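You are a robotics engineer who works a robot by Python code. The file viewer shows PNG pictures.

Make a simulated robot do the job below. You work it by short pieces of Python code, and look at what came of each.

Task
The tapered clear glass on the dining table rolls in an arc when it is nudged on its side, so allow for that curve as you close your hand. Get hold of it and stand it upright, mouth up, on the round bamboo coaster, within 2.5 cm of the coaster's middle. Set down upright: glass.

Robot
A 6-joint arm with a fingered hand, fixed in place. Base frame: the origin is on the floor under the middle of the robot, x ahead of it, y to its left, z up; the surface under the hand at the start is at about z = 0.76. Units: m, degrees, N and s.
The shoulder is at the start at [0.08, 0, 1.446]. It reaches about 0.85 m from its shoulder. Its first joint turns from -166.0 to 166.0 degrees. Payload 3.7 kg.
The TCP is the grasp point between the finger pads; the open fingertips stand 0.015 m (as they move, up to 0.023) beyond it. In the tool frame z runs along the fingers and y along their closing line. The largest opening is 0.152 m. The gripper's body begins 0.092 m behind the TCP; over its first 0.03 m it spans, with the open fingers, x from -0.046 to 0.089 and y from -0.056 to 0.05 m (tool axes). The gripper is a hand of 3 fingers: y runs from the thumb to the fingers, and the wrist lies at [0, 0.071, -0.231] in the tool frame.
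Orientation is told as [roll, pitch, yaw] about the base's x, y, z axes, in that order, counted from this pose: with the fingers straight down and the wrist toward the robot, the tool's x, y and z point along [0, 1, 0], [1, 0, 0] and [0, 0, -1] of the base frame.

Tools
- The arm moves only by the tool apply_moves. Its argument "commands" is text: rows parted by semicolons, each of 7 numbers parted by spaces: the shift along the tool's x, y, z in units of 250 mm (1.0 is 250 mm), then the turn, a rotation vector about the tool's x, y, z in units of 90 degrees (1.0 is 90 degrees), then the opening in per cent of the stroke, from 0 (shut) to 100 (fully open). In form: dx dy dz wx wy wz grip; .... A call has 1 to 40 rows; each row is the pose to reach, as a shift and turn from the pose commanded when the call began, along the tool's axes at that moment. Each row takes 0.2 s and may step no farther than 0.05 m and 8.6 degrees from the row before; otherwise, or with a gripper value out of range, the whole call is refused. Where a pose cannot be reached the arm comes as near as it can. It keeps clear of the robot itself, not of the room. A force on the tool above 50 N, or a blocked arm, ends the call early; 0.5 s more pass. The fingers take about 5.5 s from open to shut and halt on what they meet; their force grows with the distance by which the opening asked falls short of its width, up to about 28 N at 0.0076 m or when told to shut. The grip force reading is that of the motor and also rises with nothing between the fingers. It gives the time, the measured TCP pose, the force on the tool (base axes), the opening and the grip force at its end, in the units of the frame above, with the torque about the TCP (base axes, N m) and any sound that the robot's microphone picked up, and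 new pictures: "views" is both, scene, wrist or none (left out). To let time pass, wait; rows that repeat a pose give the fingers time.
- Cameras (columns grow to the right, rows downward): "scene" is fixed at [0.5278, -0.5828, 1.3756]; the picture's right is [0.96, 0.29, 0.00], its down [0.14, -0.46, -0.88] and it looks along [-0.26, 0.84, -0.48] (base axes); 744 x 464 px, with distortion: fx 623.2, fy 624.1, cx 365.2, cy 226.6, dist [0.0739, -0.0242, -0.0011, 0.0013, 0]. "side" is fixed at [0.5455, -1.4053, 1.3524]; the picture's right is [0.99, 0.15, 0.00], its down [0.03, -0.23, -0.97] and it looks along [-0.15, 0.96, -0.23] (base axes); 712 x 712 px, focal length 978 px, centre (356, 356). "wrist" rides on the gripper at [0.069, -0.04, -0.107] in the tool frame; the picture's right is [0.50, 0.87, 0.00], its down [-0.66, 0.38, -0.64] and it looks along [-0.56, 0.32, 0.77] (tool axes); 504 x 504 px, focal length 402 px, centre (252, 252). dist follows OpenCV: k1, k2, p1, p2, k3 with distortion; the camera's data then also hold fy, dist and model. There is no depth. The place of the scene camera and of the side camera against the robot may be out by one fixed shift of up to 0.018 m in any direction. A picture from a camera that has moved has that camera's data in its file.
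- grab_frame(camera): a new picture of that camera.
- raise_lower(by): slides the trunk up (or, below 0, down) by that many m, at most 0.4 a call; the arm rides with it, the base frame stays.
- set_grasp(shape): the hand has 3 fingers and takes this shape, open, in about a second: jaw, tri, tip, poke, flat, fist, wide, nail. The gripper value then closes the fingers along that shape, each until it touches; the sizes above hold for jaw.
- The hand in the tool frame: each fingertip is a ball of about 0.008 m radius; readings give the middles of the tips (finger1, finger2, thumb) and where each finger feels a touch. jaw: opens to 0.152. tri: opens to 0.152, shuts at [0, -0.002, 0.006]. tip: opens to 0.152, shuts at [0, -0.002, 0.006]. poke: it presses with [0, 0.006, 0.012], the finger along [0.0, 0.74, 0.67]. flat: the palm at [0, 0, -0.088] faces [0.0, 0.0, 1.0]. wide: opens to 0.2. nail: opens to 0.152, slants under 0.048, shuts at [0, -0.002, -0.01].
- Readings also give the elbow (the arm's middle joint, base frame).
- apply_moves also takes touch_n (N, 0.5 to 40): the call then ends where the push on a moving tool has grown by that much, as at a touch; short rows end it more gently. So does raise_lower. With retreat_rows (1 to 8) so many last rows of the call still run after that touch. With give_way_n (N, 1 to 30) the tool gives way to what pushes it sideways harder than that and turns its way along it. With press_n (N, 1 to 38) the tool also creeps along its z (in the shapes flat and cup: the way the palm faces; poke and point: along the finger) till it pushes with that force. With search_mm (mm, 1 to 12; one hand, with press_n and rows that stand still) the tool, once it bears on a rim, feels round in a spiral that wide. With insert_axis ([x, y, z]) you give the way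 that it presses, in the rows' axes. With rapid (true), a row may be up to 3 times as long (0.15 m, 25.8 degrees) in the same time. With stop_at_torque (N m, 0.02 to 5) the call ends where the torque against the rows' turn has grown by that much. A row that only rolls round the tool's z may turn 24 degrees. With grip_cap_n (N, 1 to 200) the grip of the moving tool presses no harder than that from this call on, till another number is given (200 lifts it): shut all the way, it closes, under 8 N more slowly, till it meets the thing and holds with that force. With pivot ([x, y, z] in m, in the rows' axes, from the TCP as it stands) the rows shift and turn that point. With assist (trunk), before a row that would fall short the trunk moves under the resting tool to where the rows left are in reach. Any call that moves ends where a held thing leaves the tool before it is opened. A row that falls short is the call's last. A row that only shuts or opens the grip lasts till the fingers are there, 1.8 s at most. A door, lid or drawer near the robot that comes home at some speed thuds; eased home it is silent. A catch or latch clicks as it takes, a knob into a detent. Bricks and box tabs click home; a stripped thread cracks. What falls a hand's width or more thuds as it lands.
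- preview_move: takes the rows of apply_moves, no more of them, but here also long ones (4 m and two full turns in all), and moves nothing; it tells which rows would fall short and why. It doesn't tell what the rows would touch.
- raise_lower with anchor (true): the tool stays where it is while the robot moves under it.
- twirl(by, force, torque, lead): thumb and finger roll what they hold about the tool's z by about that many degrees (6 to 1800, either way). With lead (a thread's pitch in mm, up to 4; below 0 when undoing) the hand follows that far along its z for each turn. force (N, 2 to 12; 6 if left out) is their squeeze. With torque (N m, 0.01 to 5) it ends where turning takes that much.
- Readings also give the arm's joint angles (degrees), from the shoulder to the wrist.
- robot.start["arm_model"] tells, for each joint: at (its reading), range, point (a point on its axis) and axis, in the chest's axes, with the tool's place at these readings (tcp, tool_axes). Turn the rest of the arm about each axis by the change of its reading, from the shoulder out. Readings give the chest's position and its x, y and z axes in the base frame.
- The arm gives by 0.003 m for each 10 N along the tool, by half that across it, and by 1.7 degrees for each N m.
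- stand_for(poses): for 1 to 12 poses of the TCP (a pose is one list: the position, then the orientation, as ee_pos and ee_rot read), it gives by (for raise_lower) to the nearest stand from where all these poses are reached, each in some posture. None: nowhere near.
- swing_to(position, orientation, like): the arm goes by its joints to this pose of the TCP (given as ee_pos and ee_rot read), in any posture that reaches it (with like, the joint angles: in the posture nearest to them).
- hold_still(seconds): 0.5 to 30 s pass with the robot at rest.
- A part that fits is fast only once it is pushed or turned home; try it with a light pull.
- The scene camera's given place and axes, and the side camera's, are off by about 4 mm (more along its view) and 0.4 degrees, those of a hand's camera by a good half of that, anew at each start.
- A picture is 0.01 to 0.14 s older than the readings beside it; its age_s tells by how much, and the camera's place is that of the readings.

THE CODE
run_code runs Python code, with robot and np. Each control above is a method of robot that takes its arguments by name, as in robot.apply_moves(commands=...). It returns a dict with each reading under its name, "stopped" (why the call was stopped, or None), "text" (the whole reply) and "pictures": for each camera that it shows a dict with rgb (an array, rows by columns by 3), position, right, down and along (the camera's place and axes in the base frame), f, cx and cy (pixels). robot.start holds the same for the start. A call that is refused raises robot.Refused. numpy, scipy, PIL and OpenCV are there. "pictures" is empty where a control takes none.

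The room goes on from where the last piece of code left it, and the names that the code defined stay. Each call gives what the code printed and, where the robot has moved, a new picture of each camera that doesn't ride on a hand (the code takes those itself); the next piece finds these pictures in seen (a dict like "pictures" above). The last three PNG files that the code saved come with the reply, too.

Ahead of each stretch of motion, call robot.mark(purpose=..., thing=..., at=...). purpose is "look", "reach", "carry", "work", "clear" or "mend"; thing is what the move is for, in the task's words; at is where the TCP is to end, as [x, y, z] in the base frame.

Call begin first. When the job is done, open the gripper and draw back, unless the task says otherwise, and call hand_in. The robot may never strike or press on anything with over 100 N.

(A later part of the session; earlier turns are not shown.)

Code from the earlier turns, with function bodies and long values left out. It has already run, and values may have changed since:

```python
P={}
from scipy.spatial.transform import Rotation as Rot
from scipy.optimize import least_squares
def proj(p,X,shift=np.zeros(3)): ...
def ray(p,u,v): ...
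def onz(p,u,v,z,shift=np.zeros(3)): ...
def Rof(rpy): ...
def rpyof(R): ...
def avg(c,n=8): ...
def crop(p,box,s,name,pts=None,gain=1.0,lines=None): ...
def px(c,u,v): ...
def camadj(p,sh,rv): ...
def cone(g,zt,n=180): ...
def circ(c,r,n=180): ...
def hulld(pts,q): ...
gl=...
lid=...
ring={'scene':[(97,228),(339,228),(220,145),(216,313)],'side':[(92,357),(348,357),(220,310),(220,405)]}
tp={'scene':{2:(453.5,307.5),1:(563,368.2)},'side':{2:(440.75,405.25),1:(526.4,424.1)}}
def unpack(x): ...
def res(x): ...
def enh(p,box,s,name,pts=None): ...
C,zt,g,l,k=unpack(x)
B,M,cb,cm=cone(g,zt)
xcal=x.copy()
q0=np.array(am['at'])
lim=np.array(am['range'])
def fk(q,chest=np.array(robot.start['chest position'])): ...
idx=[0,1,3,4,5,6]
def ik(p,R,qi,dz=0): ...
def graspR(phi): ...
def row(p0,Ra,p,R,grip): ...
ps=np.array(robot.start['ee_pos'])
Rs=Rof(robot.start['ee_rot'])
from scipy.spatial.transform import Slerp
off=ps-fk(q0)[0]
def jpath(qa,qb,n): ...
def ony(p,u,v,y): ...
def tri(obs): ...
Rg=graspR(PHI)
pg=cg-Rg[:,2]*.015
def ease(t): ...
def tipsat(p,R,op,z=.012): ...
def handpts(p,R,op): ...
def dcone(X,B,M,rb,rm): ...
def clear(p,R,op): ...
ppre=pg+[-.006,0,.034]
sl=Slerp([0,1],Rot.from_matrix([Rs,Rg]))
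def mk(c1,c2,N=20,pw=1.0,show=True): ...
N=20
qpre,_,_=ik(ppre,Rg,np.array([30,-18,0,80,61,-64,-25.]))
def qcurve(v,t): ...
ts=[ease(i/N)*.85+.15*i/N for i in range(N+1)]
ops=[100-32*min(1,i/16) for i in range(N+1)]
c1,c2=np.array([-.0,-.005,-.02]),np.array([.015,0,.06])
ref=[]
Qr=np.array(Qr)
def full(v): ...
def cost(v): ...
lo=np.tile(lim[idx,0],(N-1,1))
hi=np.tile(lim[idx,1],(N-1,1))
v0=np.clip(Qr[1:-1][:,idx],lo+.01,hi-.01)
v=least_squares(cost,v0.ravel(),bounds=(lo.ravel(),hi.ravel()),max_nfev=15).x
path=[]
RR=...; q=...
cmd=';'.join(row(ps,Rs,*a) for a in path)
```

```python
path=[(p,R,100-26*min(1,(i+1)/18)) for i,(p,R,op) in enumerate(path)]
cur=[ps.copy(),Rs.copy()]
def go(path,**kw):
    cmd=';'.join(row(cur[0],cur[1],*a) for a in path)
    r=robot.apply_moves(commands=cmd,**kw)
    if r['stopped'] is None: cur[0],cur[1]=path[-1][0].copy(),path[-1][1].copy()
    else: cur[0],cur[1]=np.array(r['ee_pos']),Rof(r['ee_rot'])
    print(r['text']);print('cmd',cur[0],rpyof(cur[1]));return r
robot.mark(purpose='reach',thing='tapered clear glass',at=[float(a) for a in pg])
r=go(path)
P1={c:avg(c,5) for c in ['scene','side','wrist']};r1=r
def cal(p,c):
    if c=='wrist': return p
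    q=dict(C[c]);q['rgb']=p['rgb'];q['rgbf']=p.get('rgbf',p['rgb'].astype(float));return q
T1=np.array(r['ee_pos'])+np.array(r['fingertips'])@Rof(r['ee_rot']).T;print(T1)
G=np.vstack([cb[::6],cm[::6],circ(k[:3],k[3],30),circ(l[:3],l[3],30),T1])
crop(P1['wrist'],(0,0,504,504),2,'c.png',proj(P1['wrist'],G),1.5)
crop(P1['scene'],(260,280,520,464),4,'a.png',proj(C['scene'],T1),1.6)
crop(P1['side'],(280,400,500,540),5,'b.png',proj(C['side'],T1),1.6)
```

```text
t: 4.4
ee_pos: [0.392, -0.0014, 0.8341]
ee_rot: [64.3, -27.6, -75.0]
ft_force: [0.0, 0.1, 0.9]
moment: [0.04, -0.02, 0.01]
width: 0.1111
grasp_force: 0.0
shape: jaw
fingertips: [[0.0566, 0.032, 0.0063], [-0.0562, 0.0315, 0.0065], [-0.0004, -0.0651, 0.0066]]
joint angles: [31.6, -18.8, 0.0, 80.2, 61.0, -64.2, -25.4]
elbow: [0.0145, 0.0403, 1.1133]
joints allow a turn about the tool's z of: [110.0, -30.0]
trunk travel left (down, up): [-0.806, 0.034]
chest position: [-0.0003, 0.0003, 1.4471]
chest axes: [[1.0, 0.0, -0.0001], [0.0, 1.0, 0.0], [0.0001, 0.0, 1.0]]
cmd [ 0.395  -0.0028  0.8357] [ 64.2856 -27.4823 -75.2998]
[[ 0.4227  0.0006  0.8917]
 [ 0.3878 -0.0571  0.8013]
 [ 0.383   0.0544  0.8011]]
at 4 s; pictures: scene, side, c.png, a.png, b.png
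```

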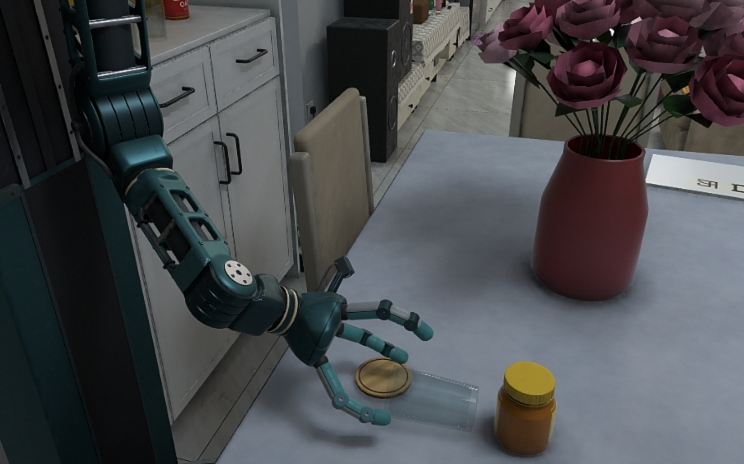

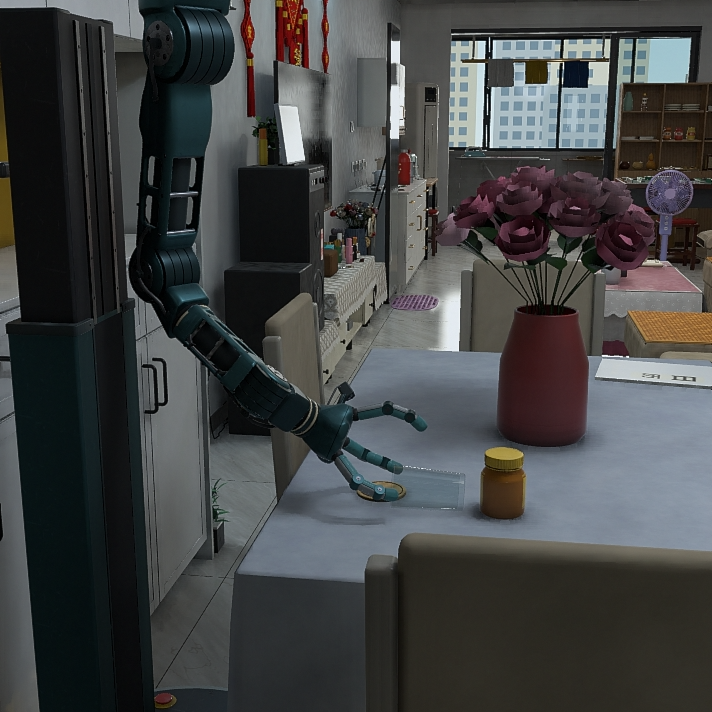

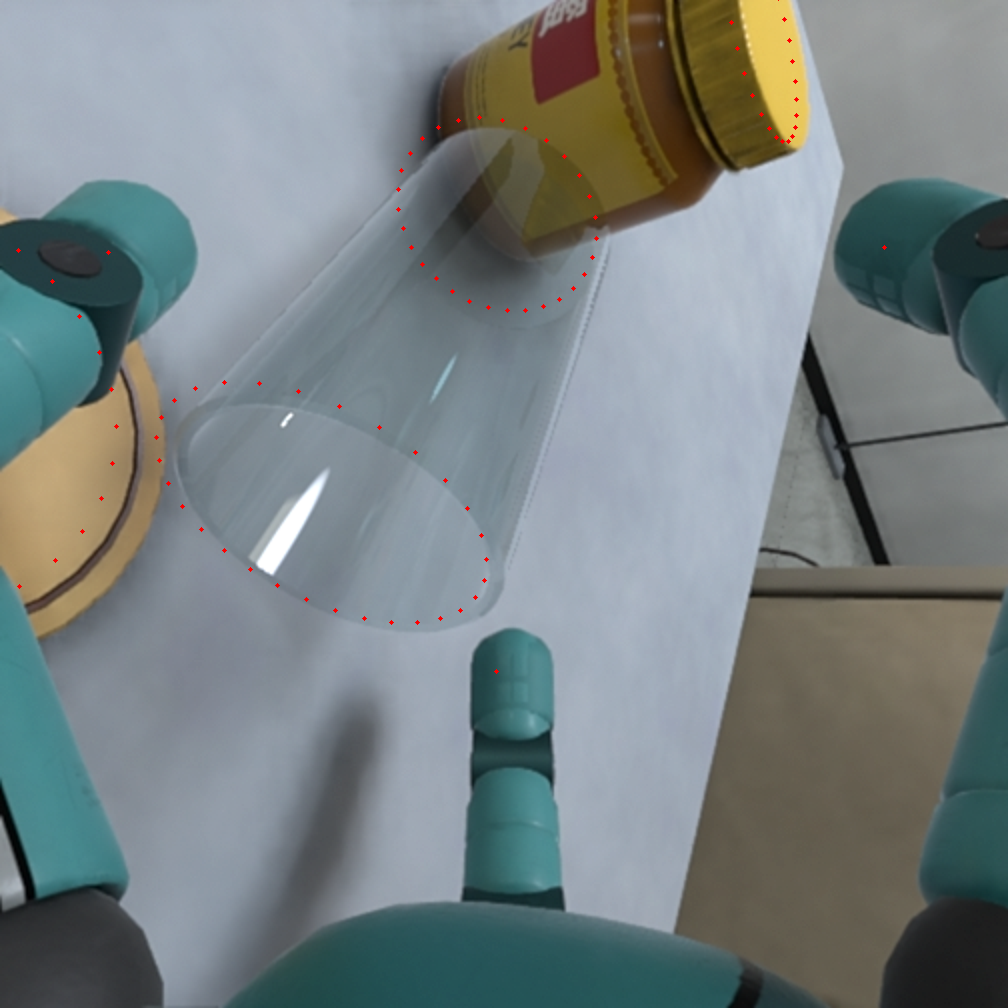

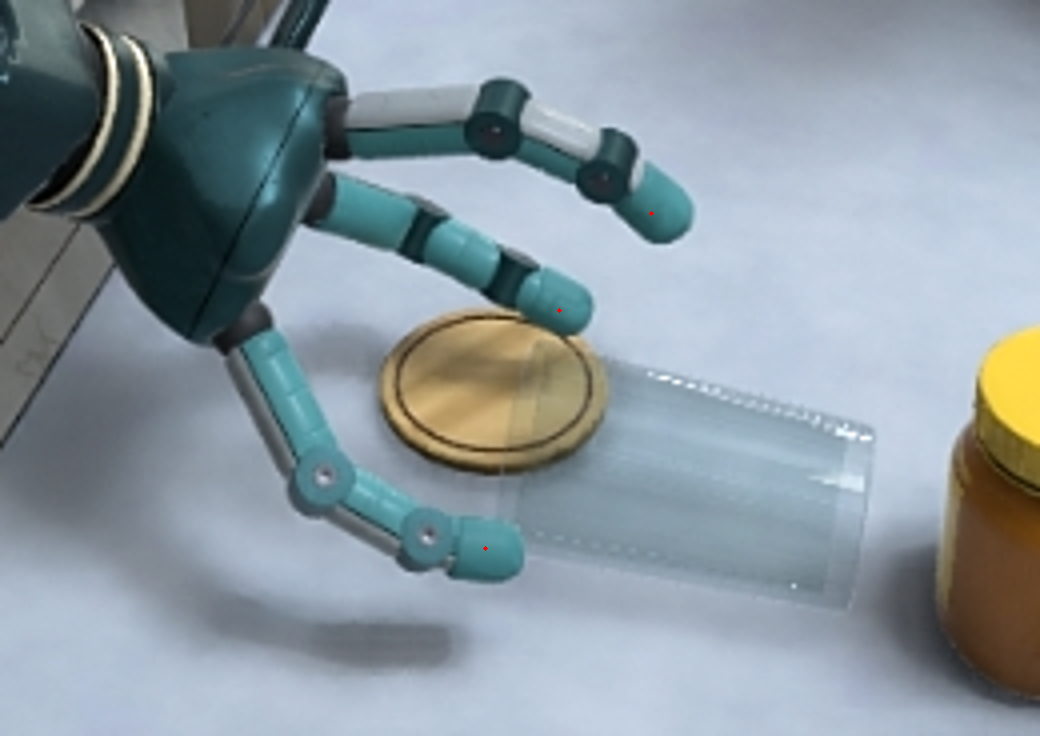

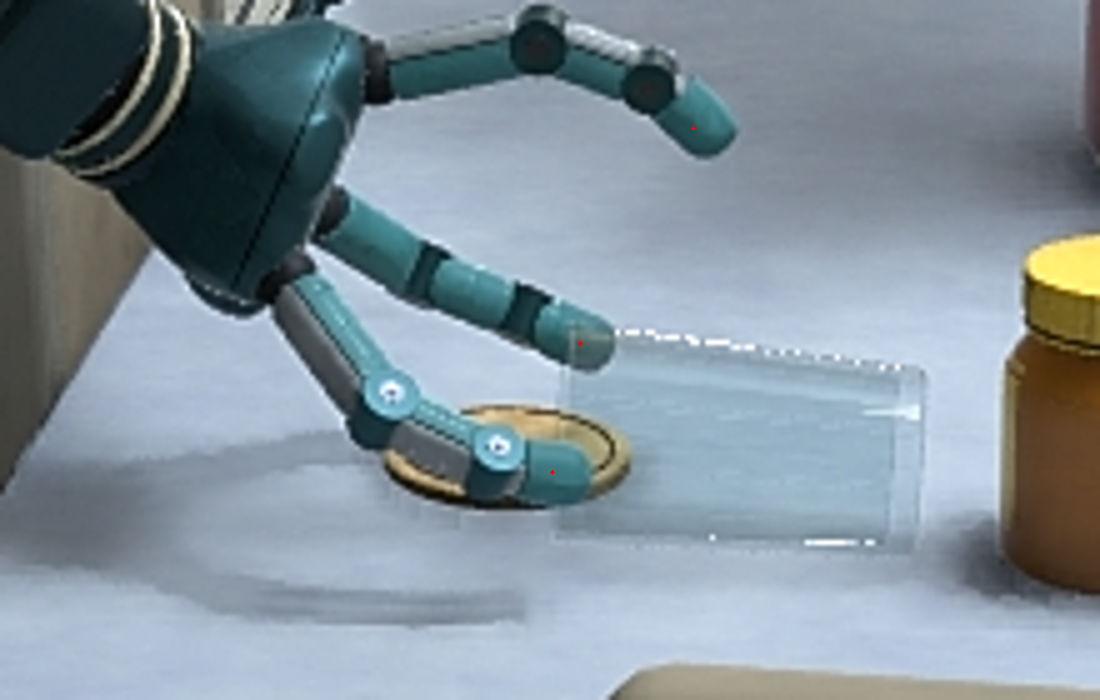

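```python
def camtool(p,r):
    R=Rof(r['ee_rot']);return R.T@(p['position']-np.array(r['ee_pos'])),R.T@p['right'],R.T@p['along']
print(camtool(P['wrist'],robot.start));print(camtool(P1['wrist'],r1))
pf_,Rf_,_=fk(np.array(r1['joint angles']));print('fk',pf_,rpyof(Rf_))
enh(P1['wrist'],(60,40,330,330),4,'c.png')
R1=Rof(r1['ee_rot']);p1=np.array(r1['ee_pos'])
def sc(u,v): return (C['scene'],260+u/4-.5,280+v/4-.5)
def sd_(u,v): return (C['side'],280+u/5-.5,400+v/5-.5)
for n,a,b in [('f1 mid',(492,132),(538,46)),('f1 dist',(604,178),(650,85)),('f2 mid',(324,477),(391,392)),('f2 dist',(428,537),(497,446))]:
    X=tri([sc(*a),sd_(*b)]);t=R1.T@(X-p1);d=np.array([.866 if 'f1' in n else -.866,.5,0]);print(n,X,t,'r',t@d,'lat',np.cross(d,t)[2])
```

```text
(array([ 0.0697, -0.0418, -0.1042]), array([0.5004, 0.8658, 0.0003]), array([-0.5576,  0.322 ,  0.7651]))
(array([ 0.0692, -0.0389, -0.1066]), array([ 0.5006,  0.8657, -0.0012]), array([-0.5569,  0.3232,  0.7651]))
fk [ 0.3921 -0.0017  0.8355] [ 64.3297 -27.5633 -75.0987]
f1 mid [ 0.3759 -0.0088  0.9185] [ 0.0585  0.0418 -0.0476] r 0.0715770085919408 lat 0.006898531164297096
f1 dist [ 0.4097 -0.0062  0.907 ] [ 0.0612  0.042  -0.0119] r 0.07402512525496428 lat 0.005729146960759428
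f2 mid [ 0.3409 -0.069   0.8282] [-0.0554  0.0434 -0.0475] r 0.06971319531698719 lat -0.009883199087886284
f2 dist [ 0.3727 -0.0685  0.8129] [-0.0575  0.0432 -0.0123] r 0.07134718697750525 lat -0.008661112865285054
at 4 s; pictures: c.png
```

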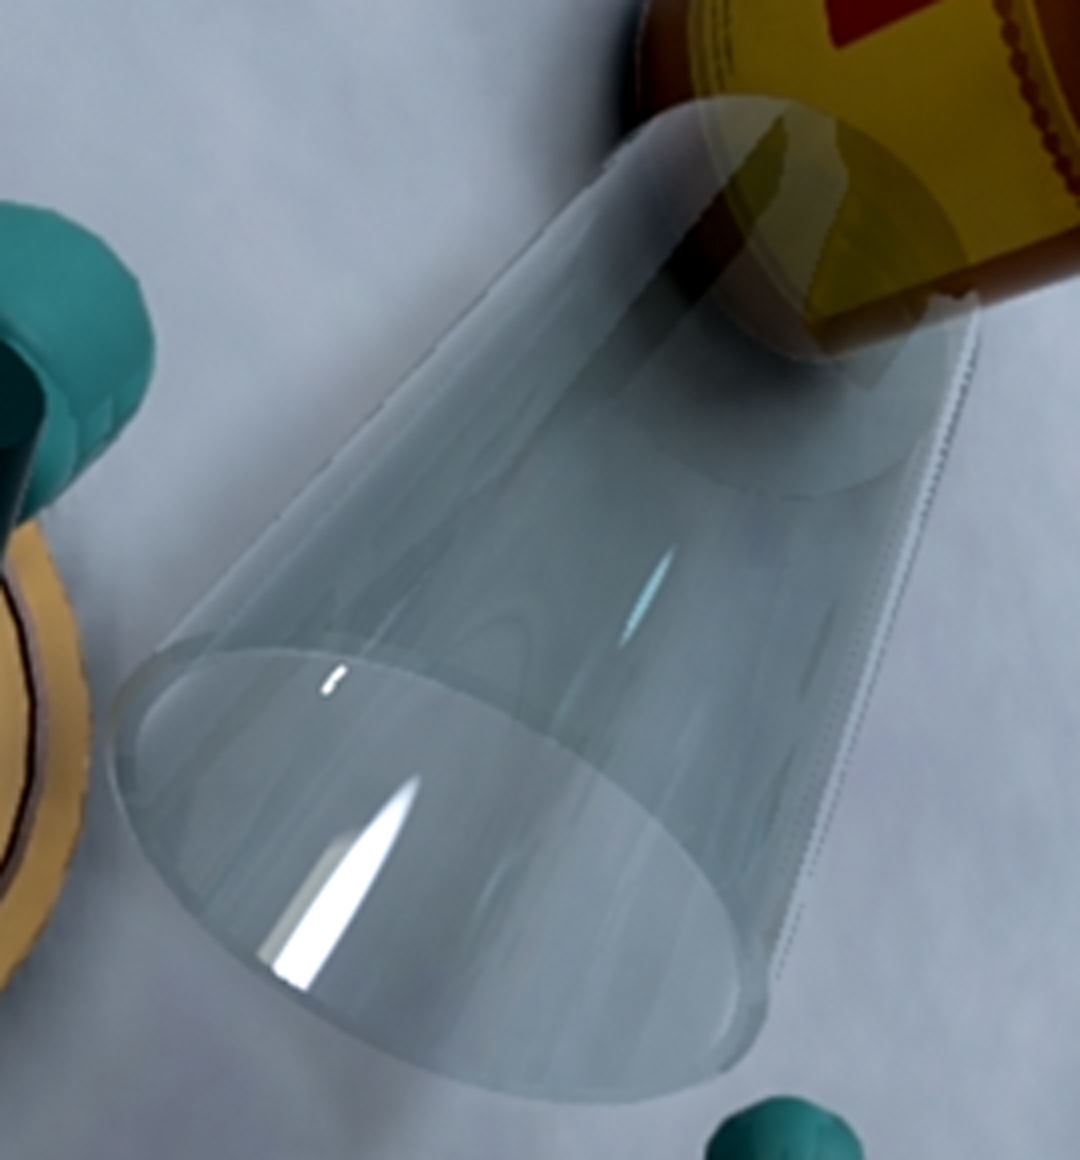

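```python
CT=np.array([.0693,-.04,-.1067])
def pose_from_cam(p,r):
    R=Rof(r['ee_rot']);return p['position']-R@CT,R
def wadj(p,sh,rv):
    A=np.stack([p['right'],p['down'],p['along']],1);return camadj(p,A@sh,A@rv)
w1=[(60+u/4-.5,40+v/4-.5) for u,v in [(600,168),(430,352),(275,522),(150,660),(108,750),(140,850),(240,965),(400,1062),(600,1104),(730,1068),(805,890),(880,650),(976,350),(730,95),(660,115),(880,148),(960,245)]]
ring1=[(u/2-.5,v/2-.5) for u,v in [(130,385),(138,440),(130,500),(100,555),(45,602)]]
lid1=[(u/2-.5,v/2-.5) for u,v in [(808,110),(803,60),(785,10),(797,147)]]
def unpack2(x):
    C,zt,g,l,k=unpack(x)
    C['wrist']=wadj(P['wrist'],x[15:18],x[18:21]);C['w1']=camadj(wadj(P1['wrist'],x[15:18],x[18:21]),x[36:39],x[39:42])
    return C,zt,g,l,k
pt0,_=pose_from_cam(P['wrist'],robot.start);pt1,_=pose_from_cam(P1['wrist'],r1)
def sym(r,z=.006): return np.array([[.866*r,.5*r,z],[-.866*r,.5*r,z],[0,-r,z]])
tips0=pt0+sym(.084,.007)@Rs.T;tips1=pt1+sym(.0645,.0075)@R1.T
tp1={'scene':{0:sc(662,211)[1:],1:sc(492,550)[1:],2:sc(565,306)[1:]},'side':{0:sd_(706,128)[1:],1:sd_(560,472)[1:],2:sd_(585,339)[1:]}}
def res2(x):
    C,zt,g,l,k=unpack2(x);r=[x[:3]/0.01,[(zt-.76)/.004],[(k[2]-zt-.006)/.002],x[36:39]/.0007,x[39:42]/.002]
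    for i in range(3):
        f=.6 if i==2 else 1
        r+= [x[3+6*i:6+6*i]/(.003*f),x[6+6*i:9+6*i]/(np.radians(.3)*f)]
    B,M,cb,cm=cone(g,zt)
    for c in gl: r.append(hulld(proj(C[c],np.vstack([cb,cm])),[px(c,*q) for q in gl[c]])/.7)
    for c in lid: r.append(hulld(proj(C[c],circ(l[:3],l[3])),[px(c,*q) for q in lid[c]])/.7)
    for c in ring: r.append(hulld(proj(C[c],circ(k[:3],k[3])),[px(c,*q) for q in ring[c]])/.5)
    r.append(hulld(proj(C['w1'],np.vstack([cb,cm])),w1)/1.)
    r.append(hulld(proj(C['w1'],circ(k[:3],k[3])),ring1)/1.)
    r.append(hulld(proj(C['w1'],circ(l[:3],l[3])),lid1)/1.5)
    for c in tp:
        for j in tp[c]: r.append((proj(C[c],tips0[j])[0]-tp[c][j])/1.5)
        for j in tp1[c]: r.append((proj(C[c],tips1[j])[0]-tp1[c][j])/1.2)
    r.append([(proj(C['w1'],tips1[1])[0,0]-255.5)/2,(proj(C['wrist'],tips0[1])[0,0]-255.5)/2])
    return np.concatenate(r)
s2=least_squares(res2,np.r_[xcal[:15],np.zeros(6),xcal[21:],np.zeros(6)],x_scale=.01);x2=s2.x
C,zt,g,l,k=unpack2(x2);B,M,cb,cm=cone(g,zt)
print(s2.cost,np.round(s2.fun,1));print(x2[:21]);print(zt,g,np.degrees(g[2]),B,M,k,l,pt1)
print(np.sqrt(np.diag(np.linalg.inv(s2.jac.T@s2.jac)))[21:36])
G=np.vstack([cb[::6],cm[::6],circ(k[:3],k[3],30),circ(k[:3],.04,30),circ(l[:3],l[3],30),tips1])
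crop(P1['wrist'],(0,0,504,504),2,'c.png',proj(C['w1'],G),1.5)
```

```text
18.315400692871048 [ 0.1 -0.5 -1.5 -0.  -0.1  0.6  0.6 -0.4  0.4 -0.1  0.3  0.4 -0.9  0.1 -0.9  0.6 -0.6 -0.4  0.8 -0.5 -0.9 -0.3  0.5 -1.   0.4  0.2 -0.5 -0.2 -0.6
 -0.8 -0.1  0.2 -0.3 -0.9 -0.  -0.6 -0.4 -0.5  0.4 -0.2  0.7 -0.5  0.4 -0.   0.1  0.8  0.3  0.4  0.2 -0.3  0.1 -0.9  0.3 -1.2  0.9  1.2  0.3  0.5
 -0.  -0.1  1.3  0.5  1.   0.2 -0.1 -0.6 -0.6 -0.8 -0.1 -0.1 -0.3  0.6  0.1  0.2  0.5 -0.2  0.2  0.2  0.1 -0.4 -0.2  0.6  0.7 -0.5 -0.2  0.5  0.2
  0.9  0.4  0.  -0.7  0.2  0.3 -0.5  0.   0.2  0.1  0.7  0.9 -1.3 -0.9  0.3  0.2 -0.2 -0.  -0.3  0.4  0.7 -0.6  0.7  0.2  0.2  0.4 -0.6 -0.1 -0.6
  0.   0.5 -0.5  0.7  0.3  0.6  0.2]
[ 0.0008 -0.0054 -0.0148  0.0013 -0.0028  0.0002 -0.0049  0.003  -0.0031 -0.0012  0.0023 -0.0016 -0.0048 -0.0017  0.0028 -0.0019  0.0007  0.0004
 -0.0017 -0.0007 -0.0019]
0.7599257678382201 [ 0.4922 -0.0017  3.1795  0.1088  0.0283  0.0334] 182.17450144742713 [ 0.4922 -0.0017  0.7882] [ 0.3836 -0.0059  0.7933] [0.3595 0.0496 0.7657 0.0338] [0.5494 0.0007 0.8536 0.0282] [ 0.3924 -0.0024  0.8345]
[0.0006 0.0005 0.0007 0.0042 0.0006 0.0002 0.0002 0.0006 0.0007 0.0006 0.0002 0.0007 0.0008 0.0007 0.0004]
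at 4 s; pictures: c.png
```

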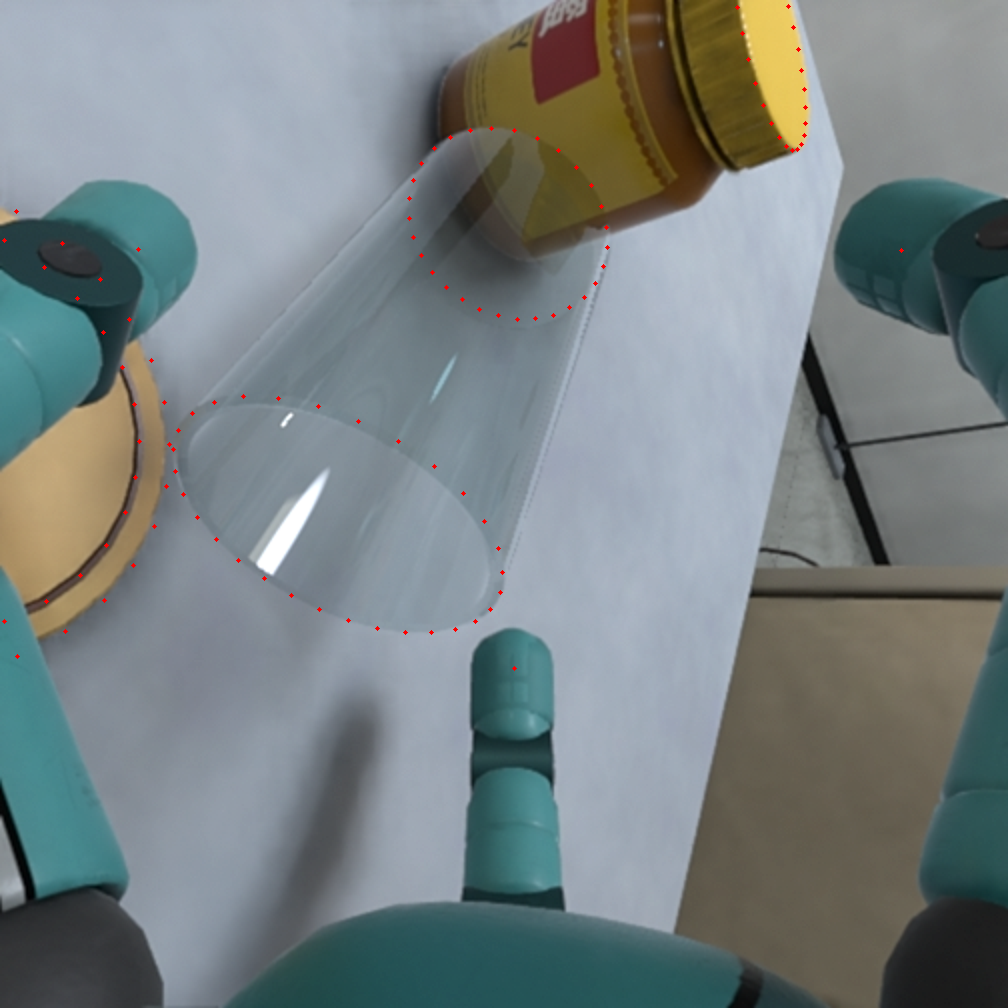

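```python
cur[0]=pt1.copy()
ax=(B-M)/np.linalg.norm(B-M)
def handpts(p,R,op):
    r=op/100*.076+.008;out=[]
    rm=np.interp(r,[.042,.0645,.084],[.064,.0706,.069]);rd=np.interp(r,[.042,.0645,.084],[.055,.0727,.081]);zd=np.interp(r,[.042,.0645,.084],[-.009,-.012,-.013])
    J=np.array([[.042,-.088],[rm,-.046],[rd,zd],[r,.0065]])
    for a in np.radians([30,150,270]):
        d=np.array([np.cos(a),np.sin(a),0])
        for i in range(3):
            for t in np.linspace(0,1,6): j=J[i]+(J[i+1]-J[i])*t;out.append(d*j[0]+[0,0,j[1]])
    return p+np.array(out)@R.T
def clear(p,R,op):
    H=handpts(p,R,op)
    return np.array([dcone(H,B,M,g[4],g[5]).min(),dcone(H,np.r_[k[:2],zt],k[:3],.04,.04).min(),H[:,2].min()-zt])-.009
cg=M+ax*.047;cg[2]=zt+.0358;pg=cg-Rg[:,2]*.0065
pa=pg+[0,0,.0045];p0=cur[0].copy();path=[];n=9
for i in range(1,n+1):
    t=ease(i/n);p=p0+(pa-p0)*np.array([1-(1-t)**1.3,1-(1-t)**2,t**1.1]);op=74-18*min(1,i/8)
    path.append((p,Rg,op));print(p,op,clear(p,Rg,op),clear(p,Rg,min(74,op+4)))
print(clear(pg,Rg,45))
pv=robot.preview_move(commands=';'.join(row(cur[0],cur[1],*a) for a in path))['text'];print(pv)
assert pv.startswith('every') and min(clear(*a).min() for a in path)>.003
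robot.mark(purpose='reach',thing='tapered clear glass',at=[float(a) for a in pg])
r=go(path)
def look(n=4):
    global PP,CC
    PP={c:avg(c,n) for c in ['scene','side','wrist']}
    CC={'scene':C['scene'],'side':C['side'],'wrist':wadj(PP['wrist'],x2[15:18],x2[18:21])}
look();print(pose_from_cam(PP['wrist'],r)[0])
G=np.vstack([cb[::6],cm[::6],circ(k[:3],k[3],30)])
crop(PP['wrist'],(0,0,504,504),2,'c.png',proj(CC['wrist'],G),1.5)
crop(PP['scene'],(260,280,520,464),4,'a.png',None,1.6)
crop(PP['side'],(280,400,500,540),5,'b.png',None,1.6)
```

```text
[ 0.3938 -0.0025  0.8337] 71.75 [0.0098 0.0276 0.0334] [0.0111 0.0268 0.0326]
[ 0.3975 -0.0028  0.8312] 69.5 [0.0087 0.0259 0.0317] [0.0111 0.0245 0.0303]
[ 0.4027 -0.0032  0.8273] 67.25 [0.0078 0.0228 0.0286] [0.0103 0.0214 0.0272]
[ 0.4086 -0.0036  0.8224] 65.0 [0.007  0.0187 0.0244] [0.0096 0.0173 0.023 ]
[ 0.4142 -0.004   0.8169] 62.75 [0.0064 0.0148 0.0198] [0.0091 0.0134 0.0184]
[ 0.419  -0.0042  0.8117] 60.5 [0.0061 0.0107 0.0153] [0.0089 0.0095 0.0139]
[ 0.4224 -0.0043  0.8071] 58.25 [0.0058 0.0072 0.0116] [0.0086 0.006  0.0102]
[ 0.4241 -0.0043  0.8039] 56 [0.0051 0.0047 0.0092] [0.0081 0.0037 0.0078]
[ 0.4245 -0.0043  0.8027] 56 [0.0055 0.0035 0.008 ] [0.0085 0.0025 0.0066]
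[-0.001   0.0026  0.0073]
every row is in reach
fingertips at the last pose, as now bent (base frame): [[0.456, -0.003, 0.86], [0.421, -0.06, 0.77], [0.416, 0.051, 0.77]]
t: 6.6
ee_pos: [0.4251, -0.0048, 0.8026]
ee_rot: [64.3, -27.6, -75.0]
ft_force: [0.0, -0.9, -0.2]
moment: [-0.03, -0.02, 0.0]
width: 0.0847
grasp_force: 0.1
shape: jaw
fingertips: [[0.0428, 0.0244, 0.0047], [-0.0442, 0.0248, 0.0058], [0.0001, -0.0514, 0.0057]]
joint angles: [26.4, -10.4, 0.0, 65.1, 66.0, -57.2, -29.9]
elbow: [0.0556, 0.0114, 1.1024]
joints allow a turn about the tool's z of: [60.0, -180.0]
trunk travel left (down, up): [-0.806, 0.034]
chest position: [-0.0004, 0.0003, 1.4471]
chest axes: [[1.0, 0.0, 0.0], [0.0, 1.0, 0.0], [0.0, 0.0, 1.0]]
cmd [ 0.4245 -0.0043  0.8027] [ 64.2856 -27.4823 -75.2998]
[ 0.4248 -0.005   0.8019]
at 7 s; pictures: scene, side, c.png, a.png, b.png
```

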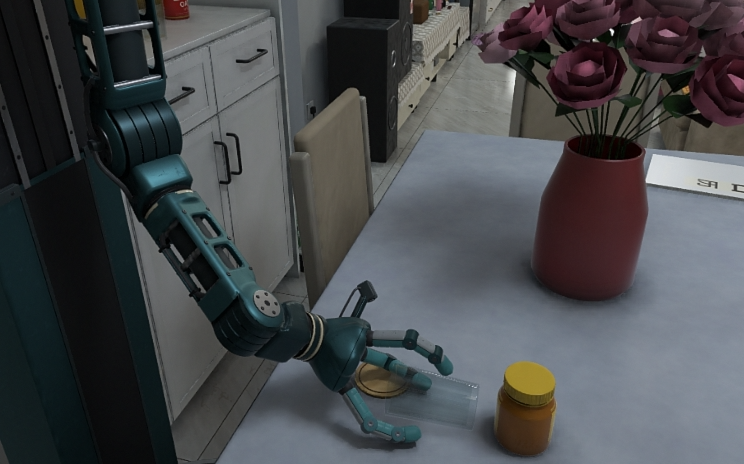

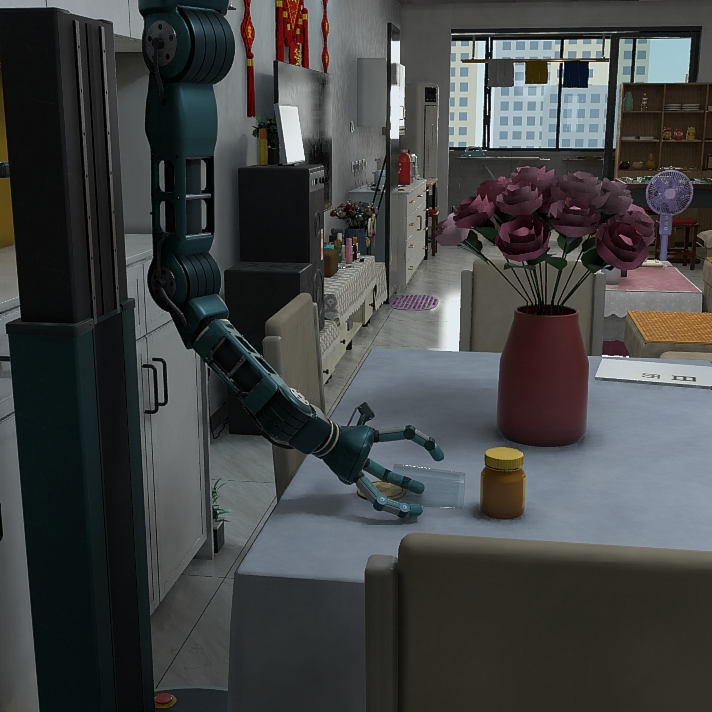

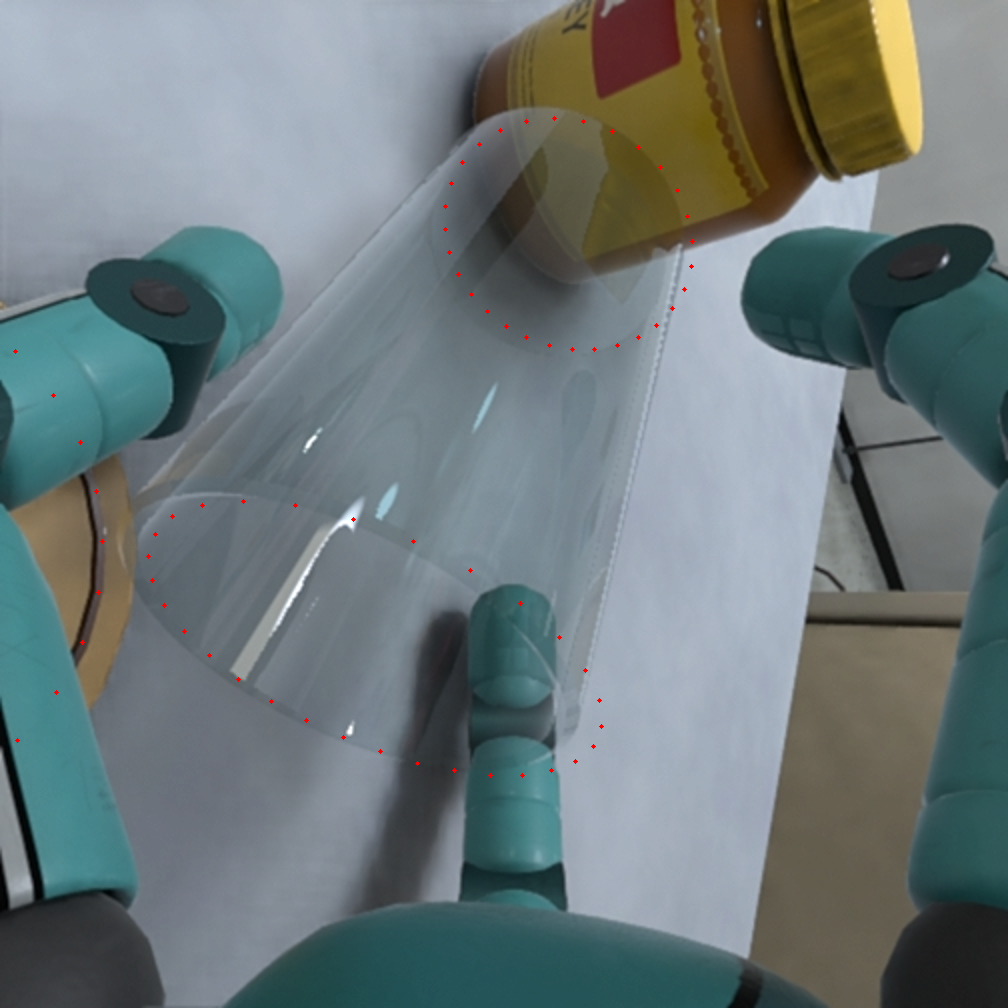

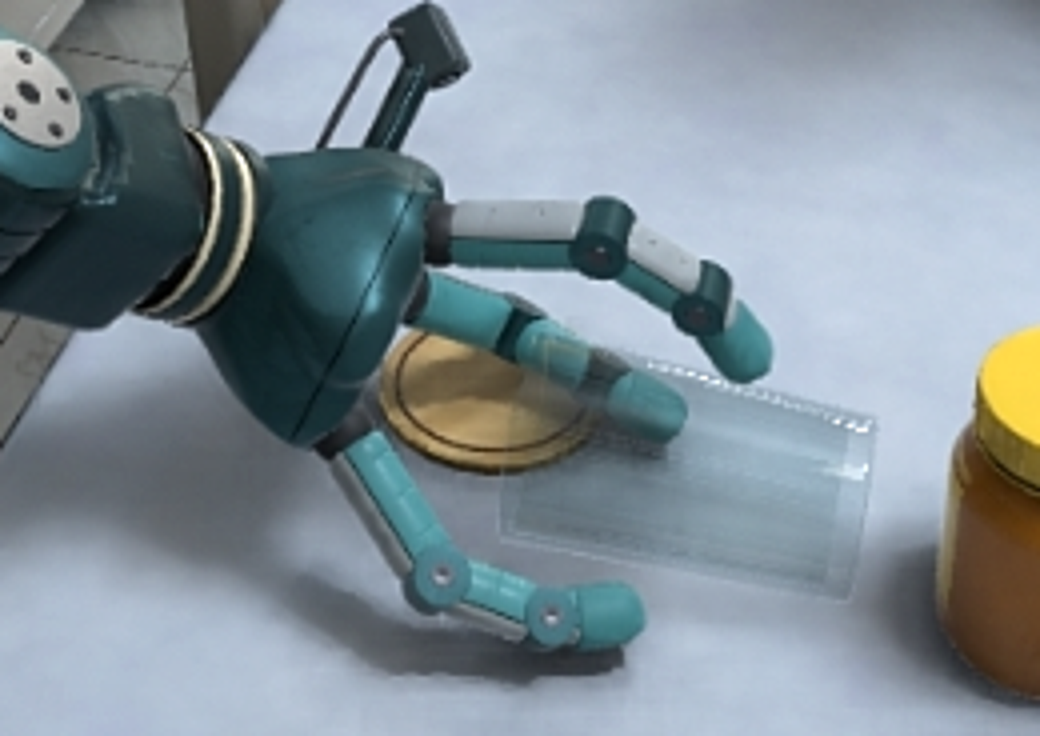

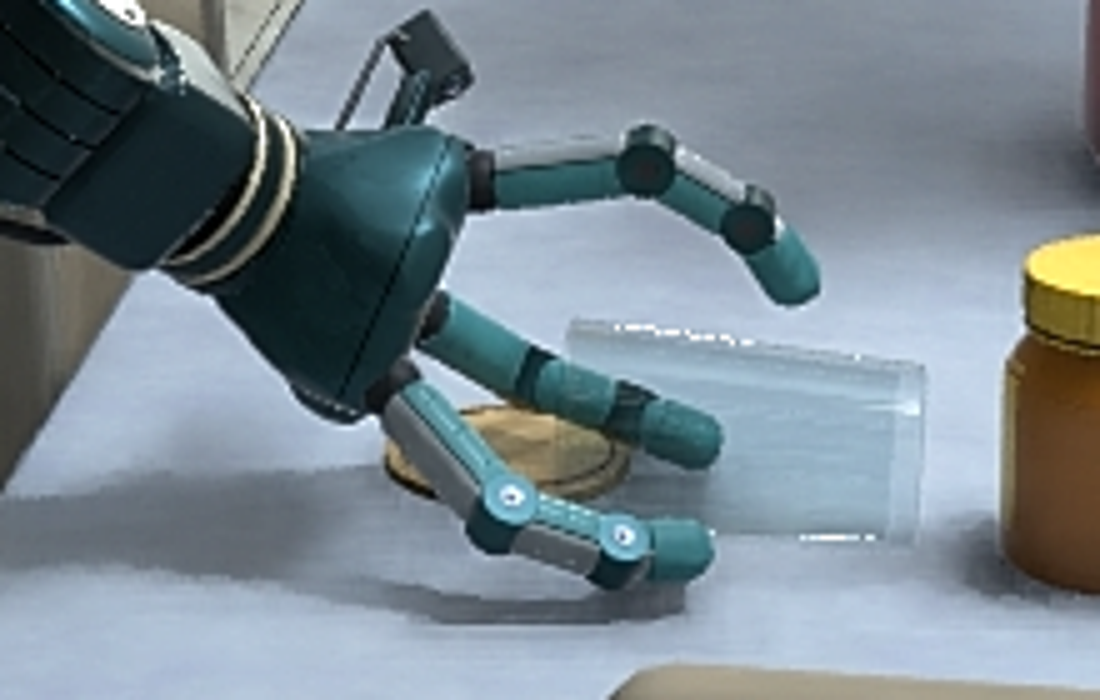

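```python
wq=[(u/2-.5,v/2-.5) for u,v in [(450,152),(300,315),(160,468),(540,108),(680,260),(640,450),(600,630),(240,682),(400,757)]]
sq=[sc(*a)[1:] for a in [(877,440),(855,585),(820,599),(530,542),(850,409)]]
dq=[sd_(*a)[1:] for a in [(590,320),(900,361),(927,390),(918,520),(890,546)]]
def rf(v):
    gg=np.r_[v,g[3:]];_,_,a,b=cone(gg,zt);X=np.vstack([a,b])
    return np.r_[hulld(proj(CC['wrist'],X),wq)/1.5,hulld(proj(CC['scene'],X),sq)/.7,hulld(proj(CC['side'],X),dq)/.7]
s3=least_squares(rf,g[:3],x_scale=.01);print(s3.x,np.degrees(s3.x[2]),s3.fun.round(1))
B2,M2,cb2,cm2=cone(np.r_[s3.x,g[3:]],zt);print(B2,M2)
old=PP['wrist']
look();print(robot.grab_frame(camera='wrist').get('t'))
crop(PP['wrist'],(0,0,504,504),2,'c.png',proj(CC['wrist'],np.vstack([cb2[::6],cm2[::6]])),1.5)
print(np.abs(PP['wrist']['rgbf']-old['rgbf']).max(2).max(),(np.abs(PP['wrist']['rgbf']-old['rgbf']).max(2)>15).sum())
```

```text
[0.4916 0.0017 3.1645] 181.3113724973592 [-0.3 -0.2 -0.2 -1.9 -1.1 -0.4 -0.4  0.   1.1  0.6  1.2 -0.9 -1.3  1.1 -0.2  0.3  0.7  1.  -1.5]
[0.4916 0.0017 0.7882] [ 0.383  -0.0007  0.7933]
None
13.5 0
at 7 s; pictures: c.png
```

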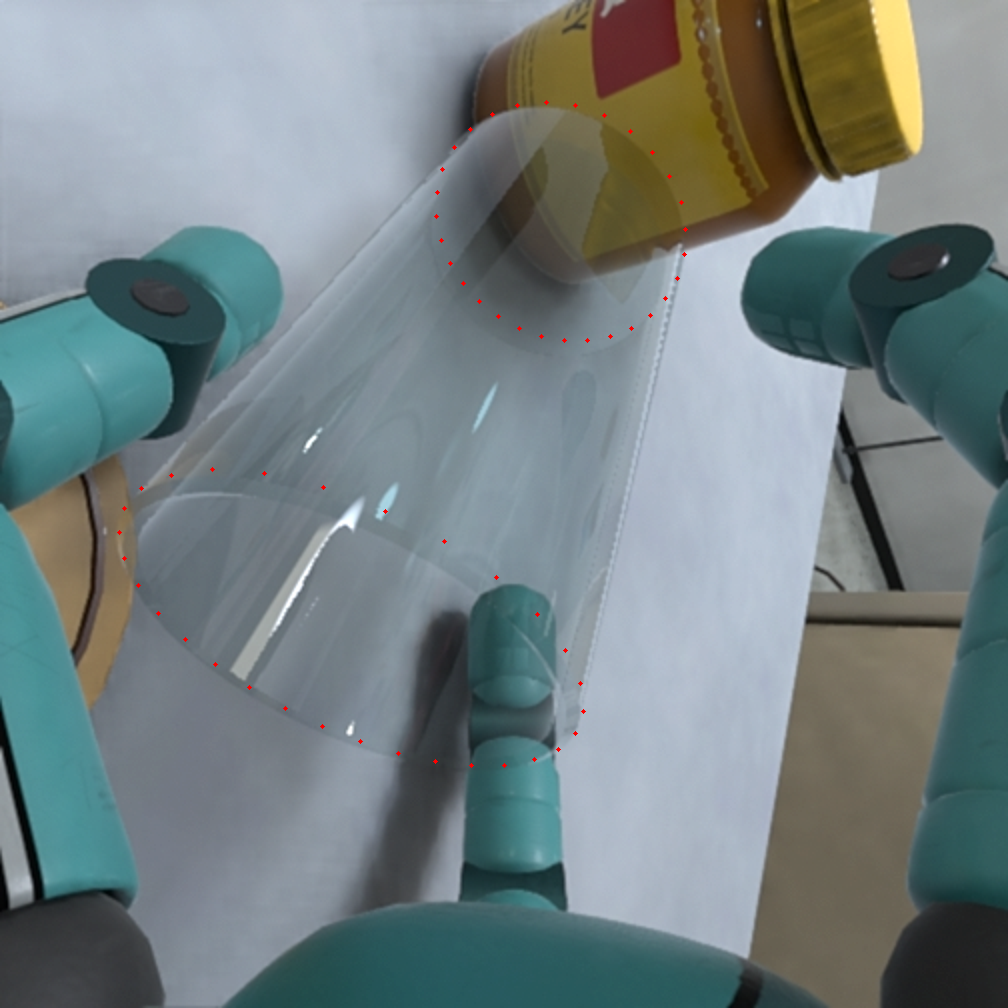

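```python
B,M,cb,cm=B2,M2,cb2,cm2;ax=(B-M)/np.linalg.norm(B-M)
cg=M+ax*.048;cg[2]=zt+.0365;pg=cg-Rg[:,2]*.0065
Rg2=Rot.from_euler('z',-1.0,degrees=True).as_matrix()@Rg
p0=cur[0].copy()
path=[(p0+(pg-p0)*np.array([.7,.8,.25]),Rg2,54),(p0+(pg-p0)*np.array([1,1,.7]),Rg2,50.5),(pg,Rg2,47),(pg,Rg2,0),(pg,Rg2,0)]
for a in path[:3]: print(a[0],clear(*a))
robot.mark(purpose='reach',thing='tapered clear glass',at=[float(a) for a in pg])
r=go(path,grip_cap_n=16)
look();print(pose_from_cam(PP['wrist'],r)[0])
G=np.vstack([cb[::6],cm[::6],circ(k[:3],k[3],30)])
crop(PP['wrist'],(0,0,504,504),2,'c.png',proj(CC['wrist'],G),1.5)
crop(PP['scene'],(260,280,520,464),4,'a.png',proj(CC['scene'],G),1.6)
crop(PP['side'],(280,400,500,540),5,'b.png',proj(CC['side'],G),1.6)
```

```text
[ 0.4248 -0.0008  0.8018] [0.0035 0.0034 0.0077]
[0.4249 0.0001 0.8001] [0.0024 0.0028 0.0072]
[0.4249 0.0001 0.7989] [0.0002 0.0029 0.0073]
t: 8.3
ee_pos: [0.4249, 0.0001, 0.7981]
ee_rot: [64.4, -27.6, -76.1]
ft_force: [-0.2, 0.0, 0.2]
mean force: [0.73, 0.23, 0.1]
moment: [0.03, -0.02, 0.01]
width: 0.062
grasp_force: 15.7
shape: jaw
fingertips: [[0.0292, 0.0169, 0.0051], [-0.0327, 0.0183, 0.0055], [-0.0003, -0.0409, 0.0058]]
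touch: [[0.0254, 0.0124, 0.0069], [-0.029, 0.0148, 0.005], [-0.0002, -0.0358, 0.0047]]
joint angles: [24.0, -10.6, 0.0, 64.2, 67.9, -54.3, -30.0]
elbow: [0.0527, 0.0095, 1.1037]
joints allow a turn about the tool's z of: [60.0, -180.0]
trunk travel left (down, up): [-0.806, 0.034]
chest position: [-0.0003, 0.0003, 1.4471]
chest axes: [[1.0, 0.0, -0.0001], [0.0, 1.0, 0.0], [0.0001, 0.0, 1.0]]
cmd [0.4249 0.0001 0.7989] [ 64.2856 -27.4823 -76.2998]
[0.4258 0.0007 0.7994]
at 8 s; pictures: scene, side, c.png, a.png, b.png
```

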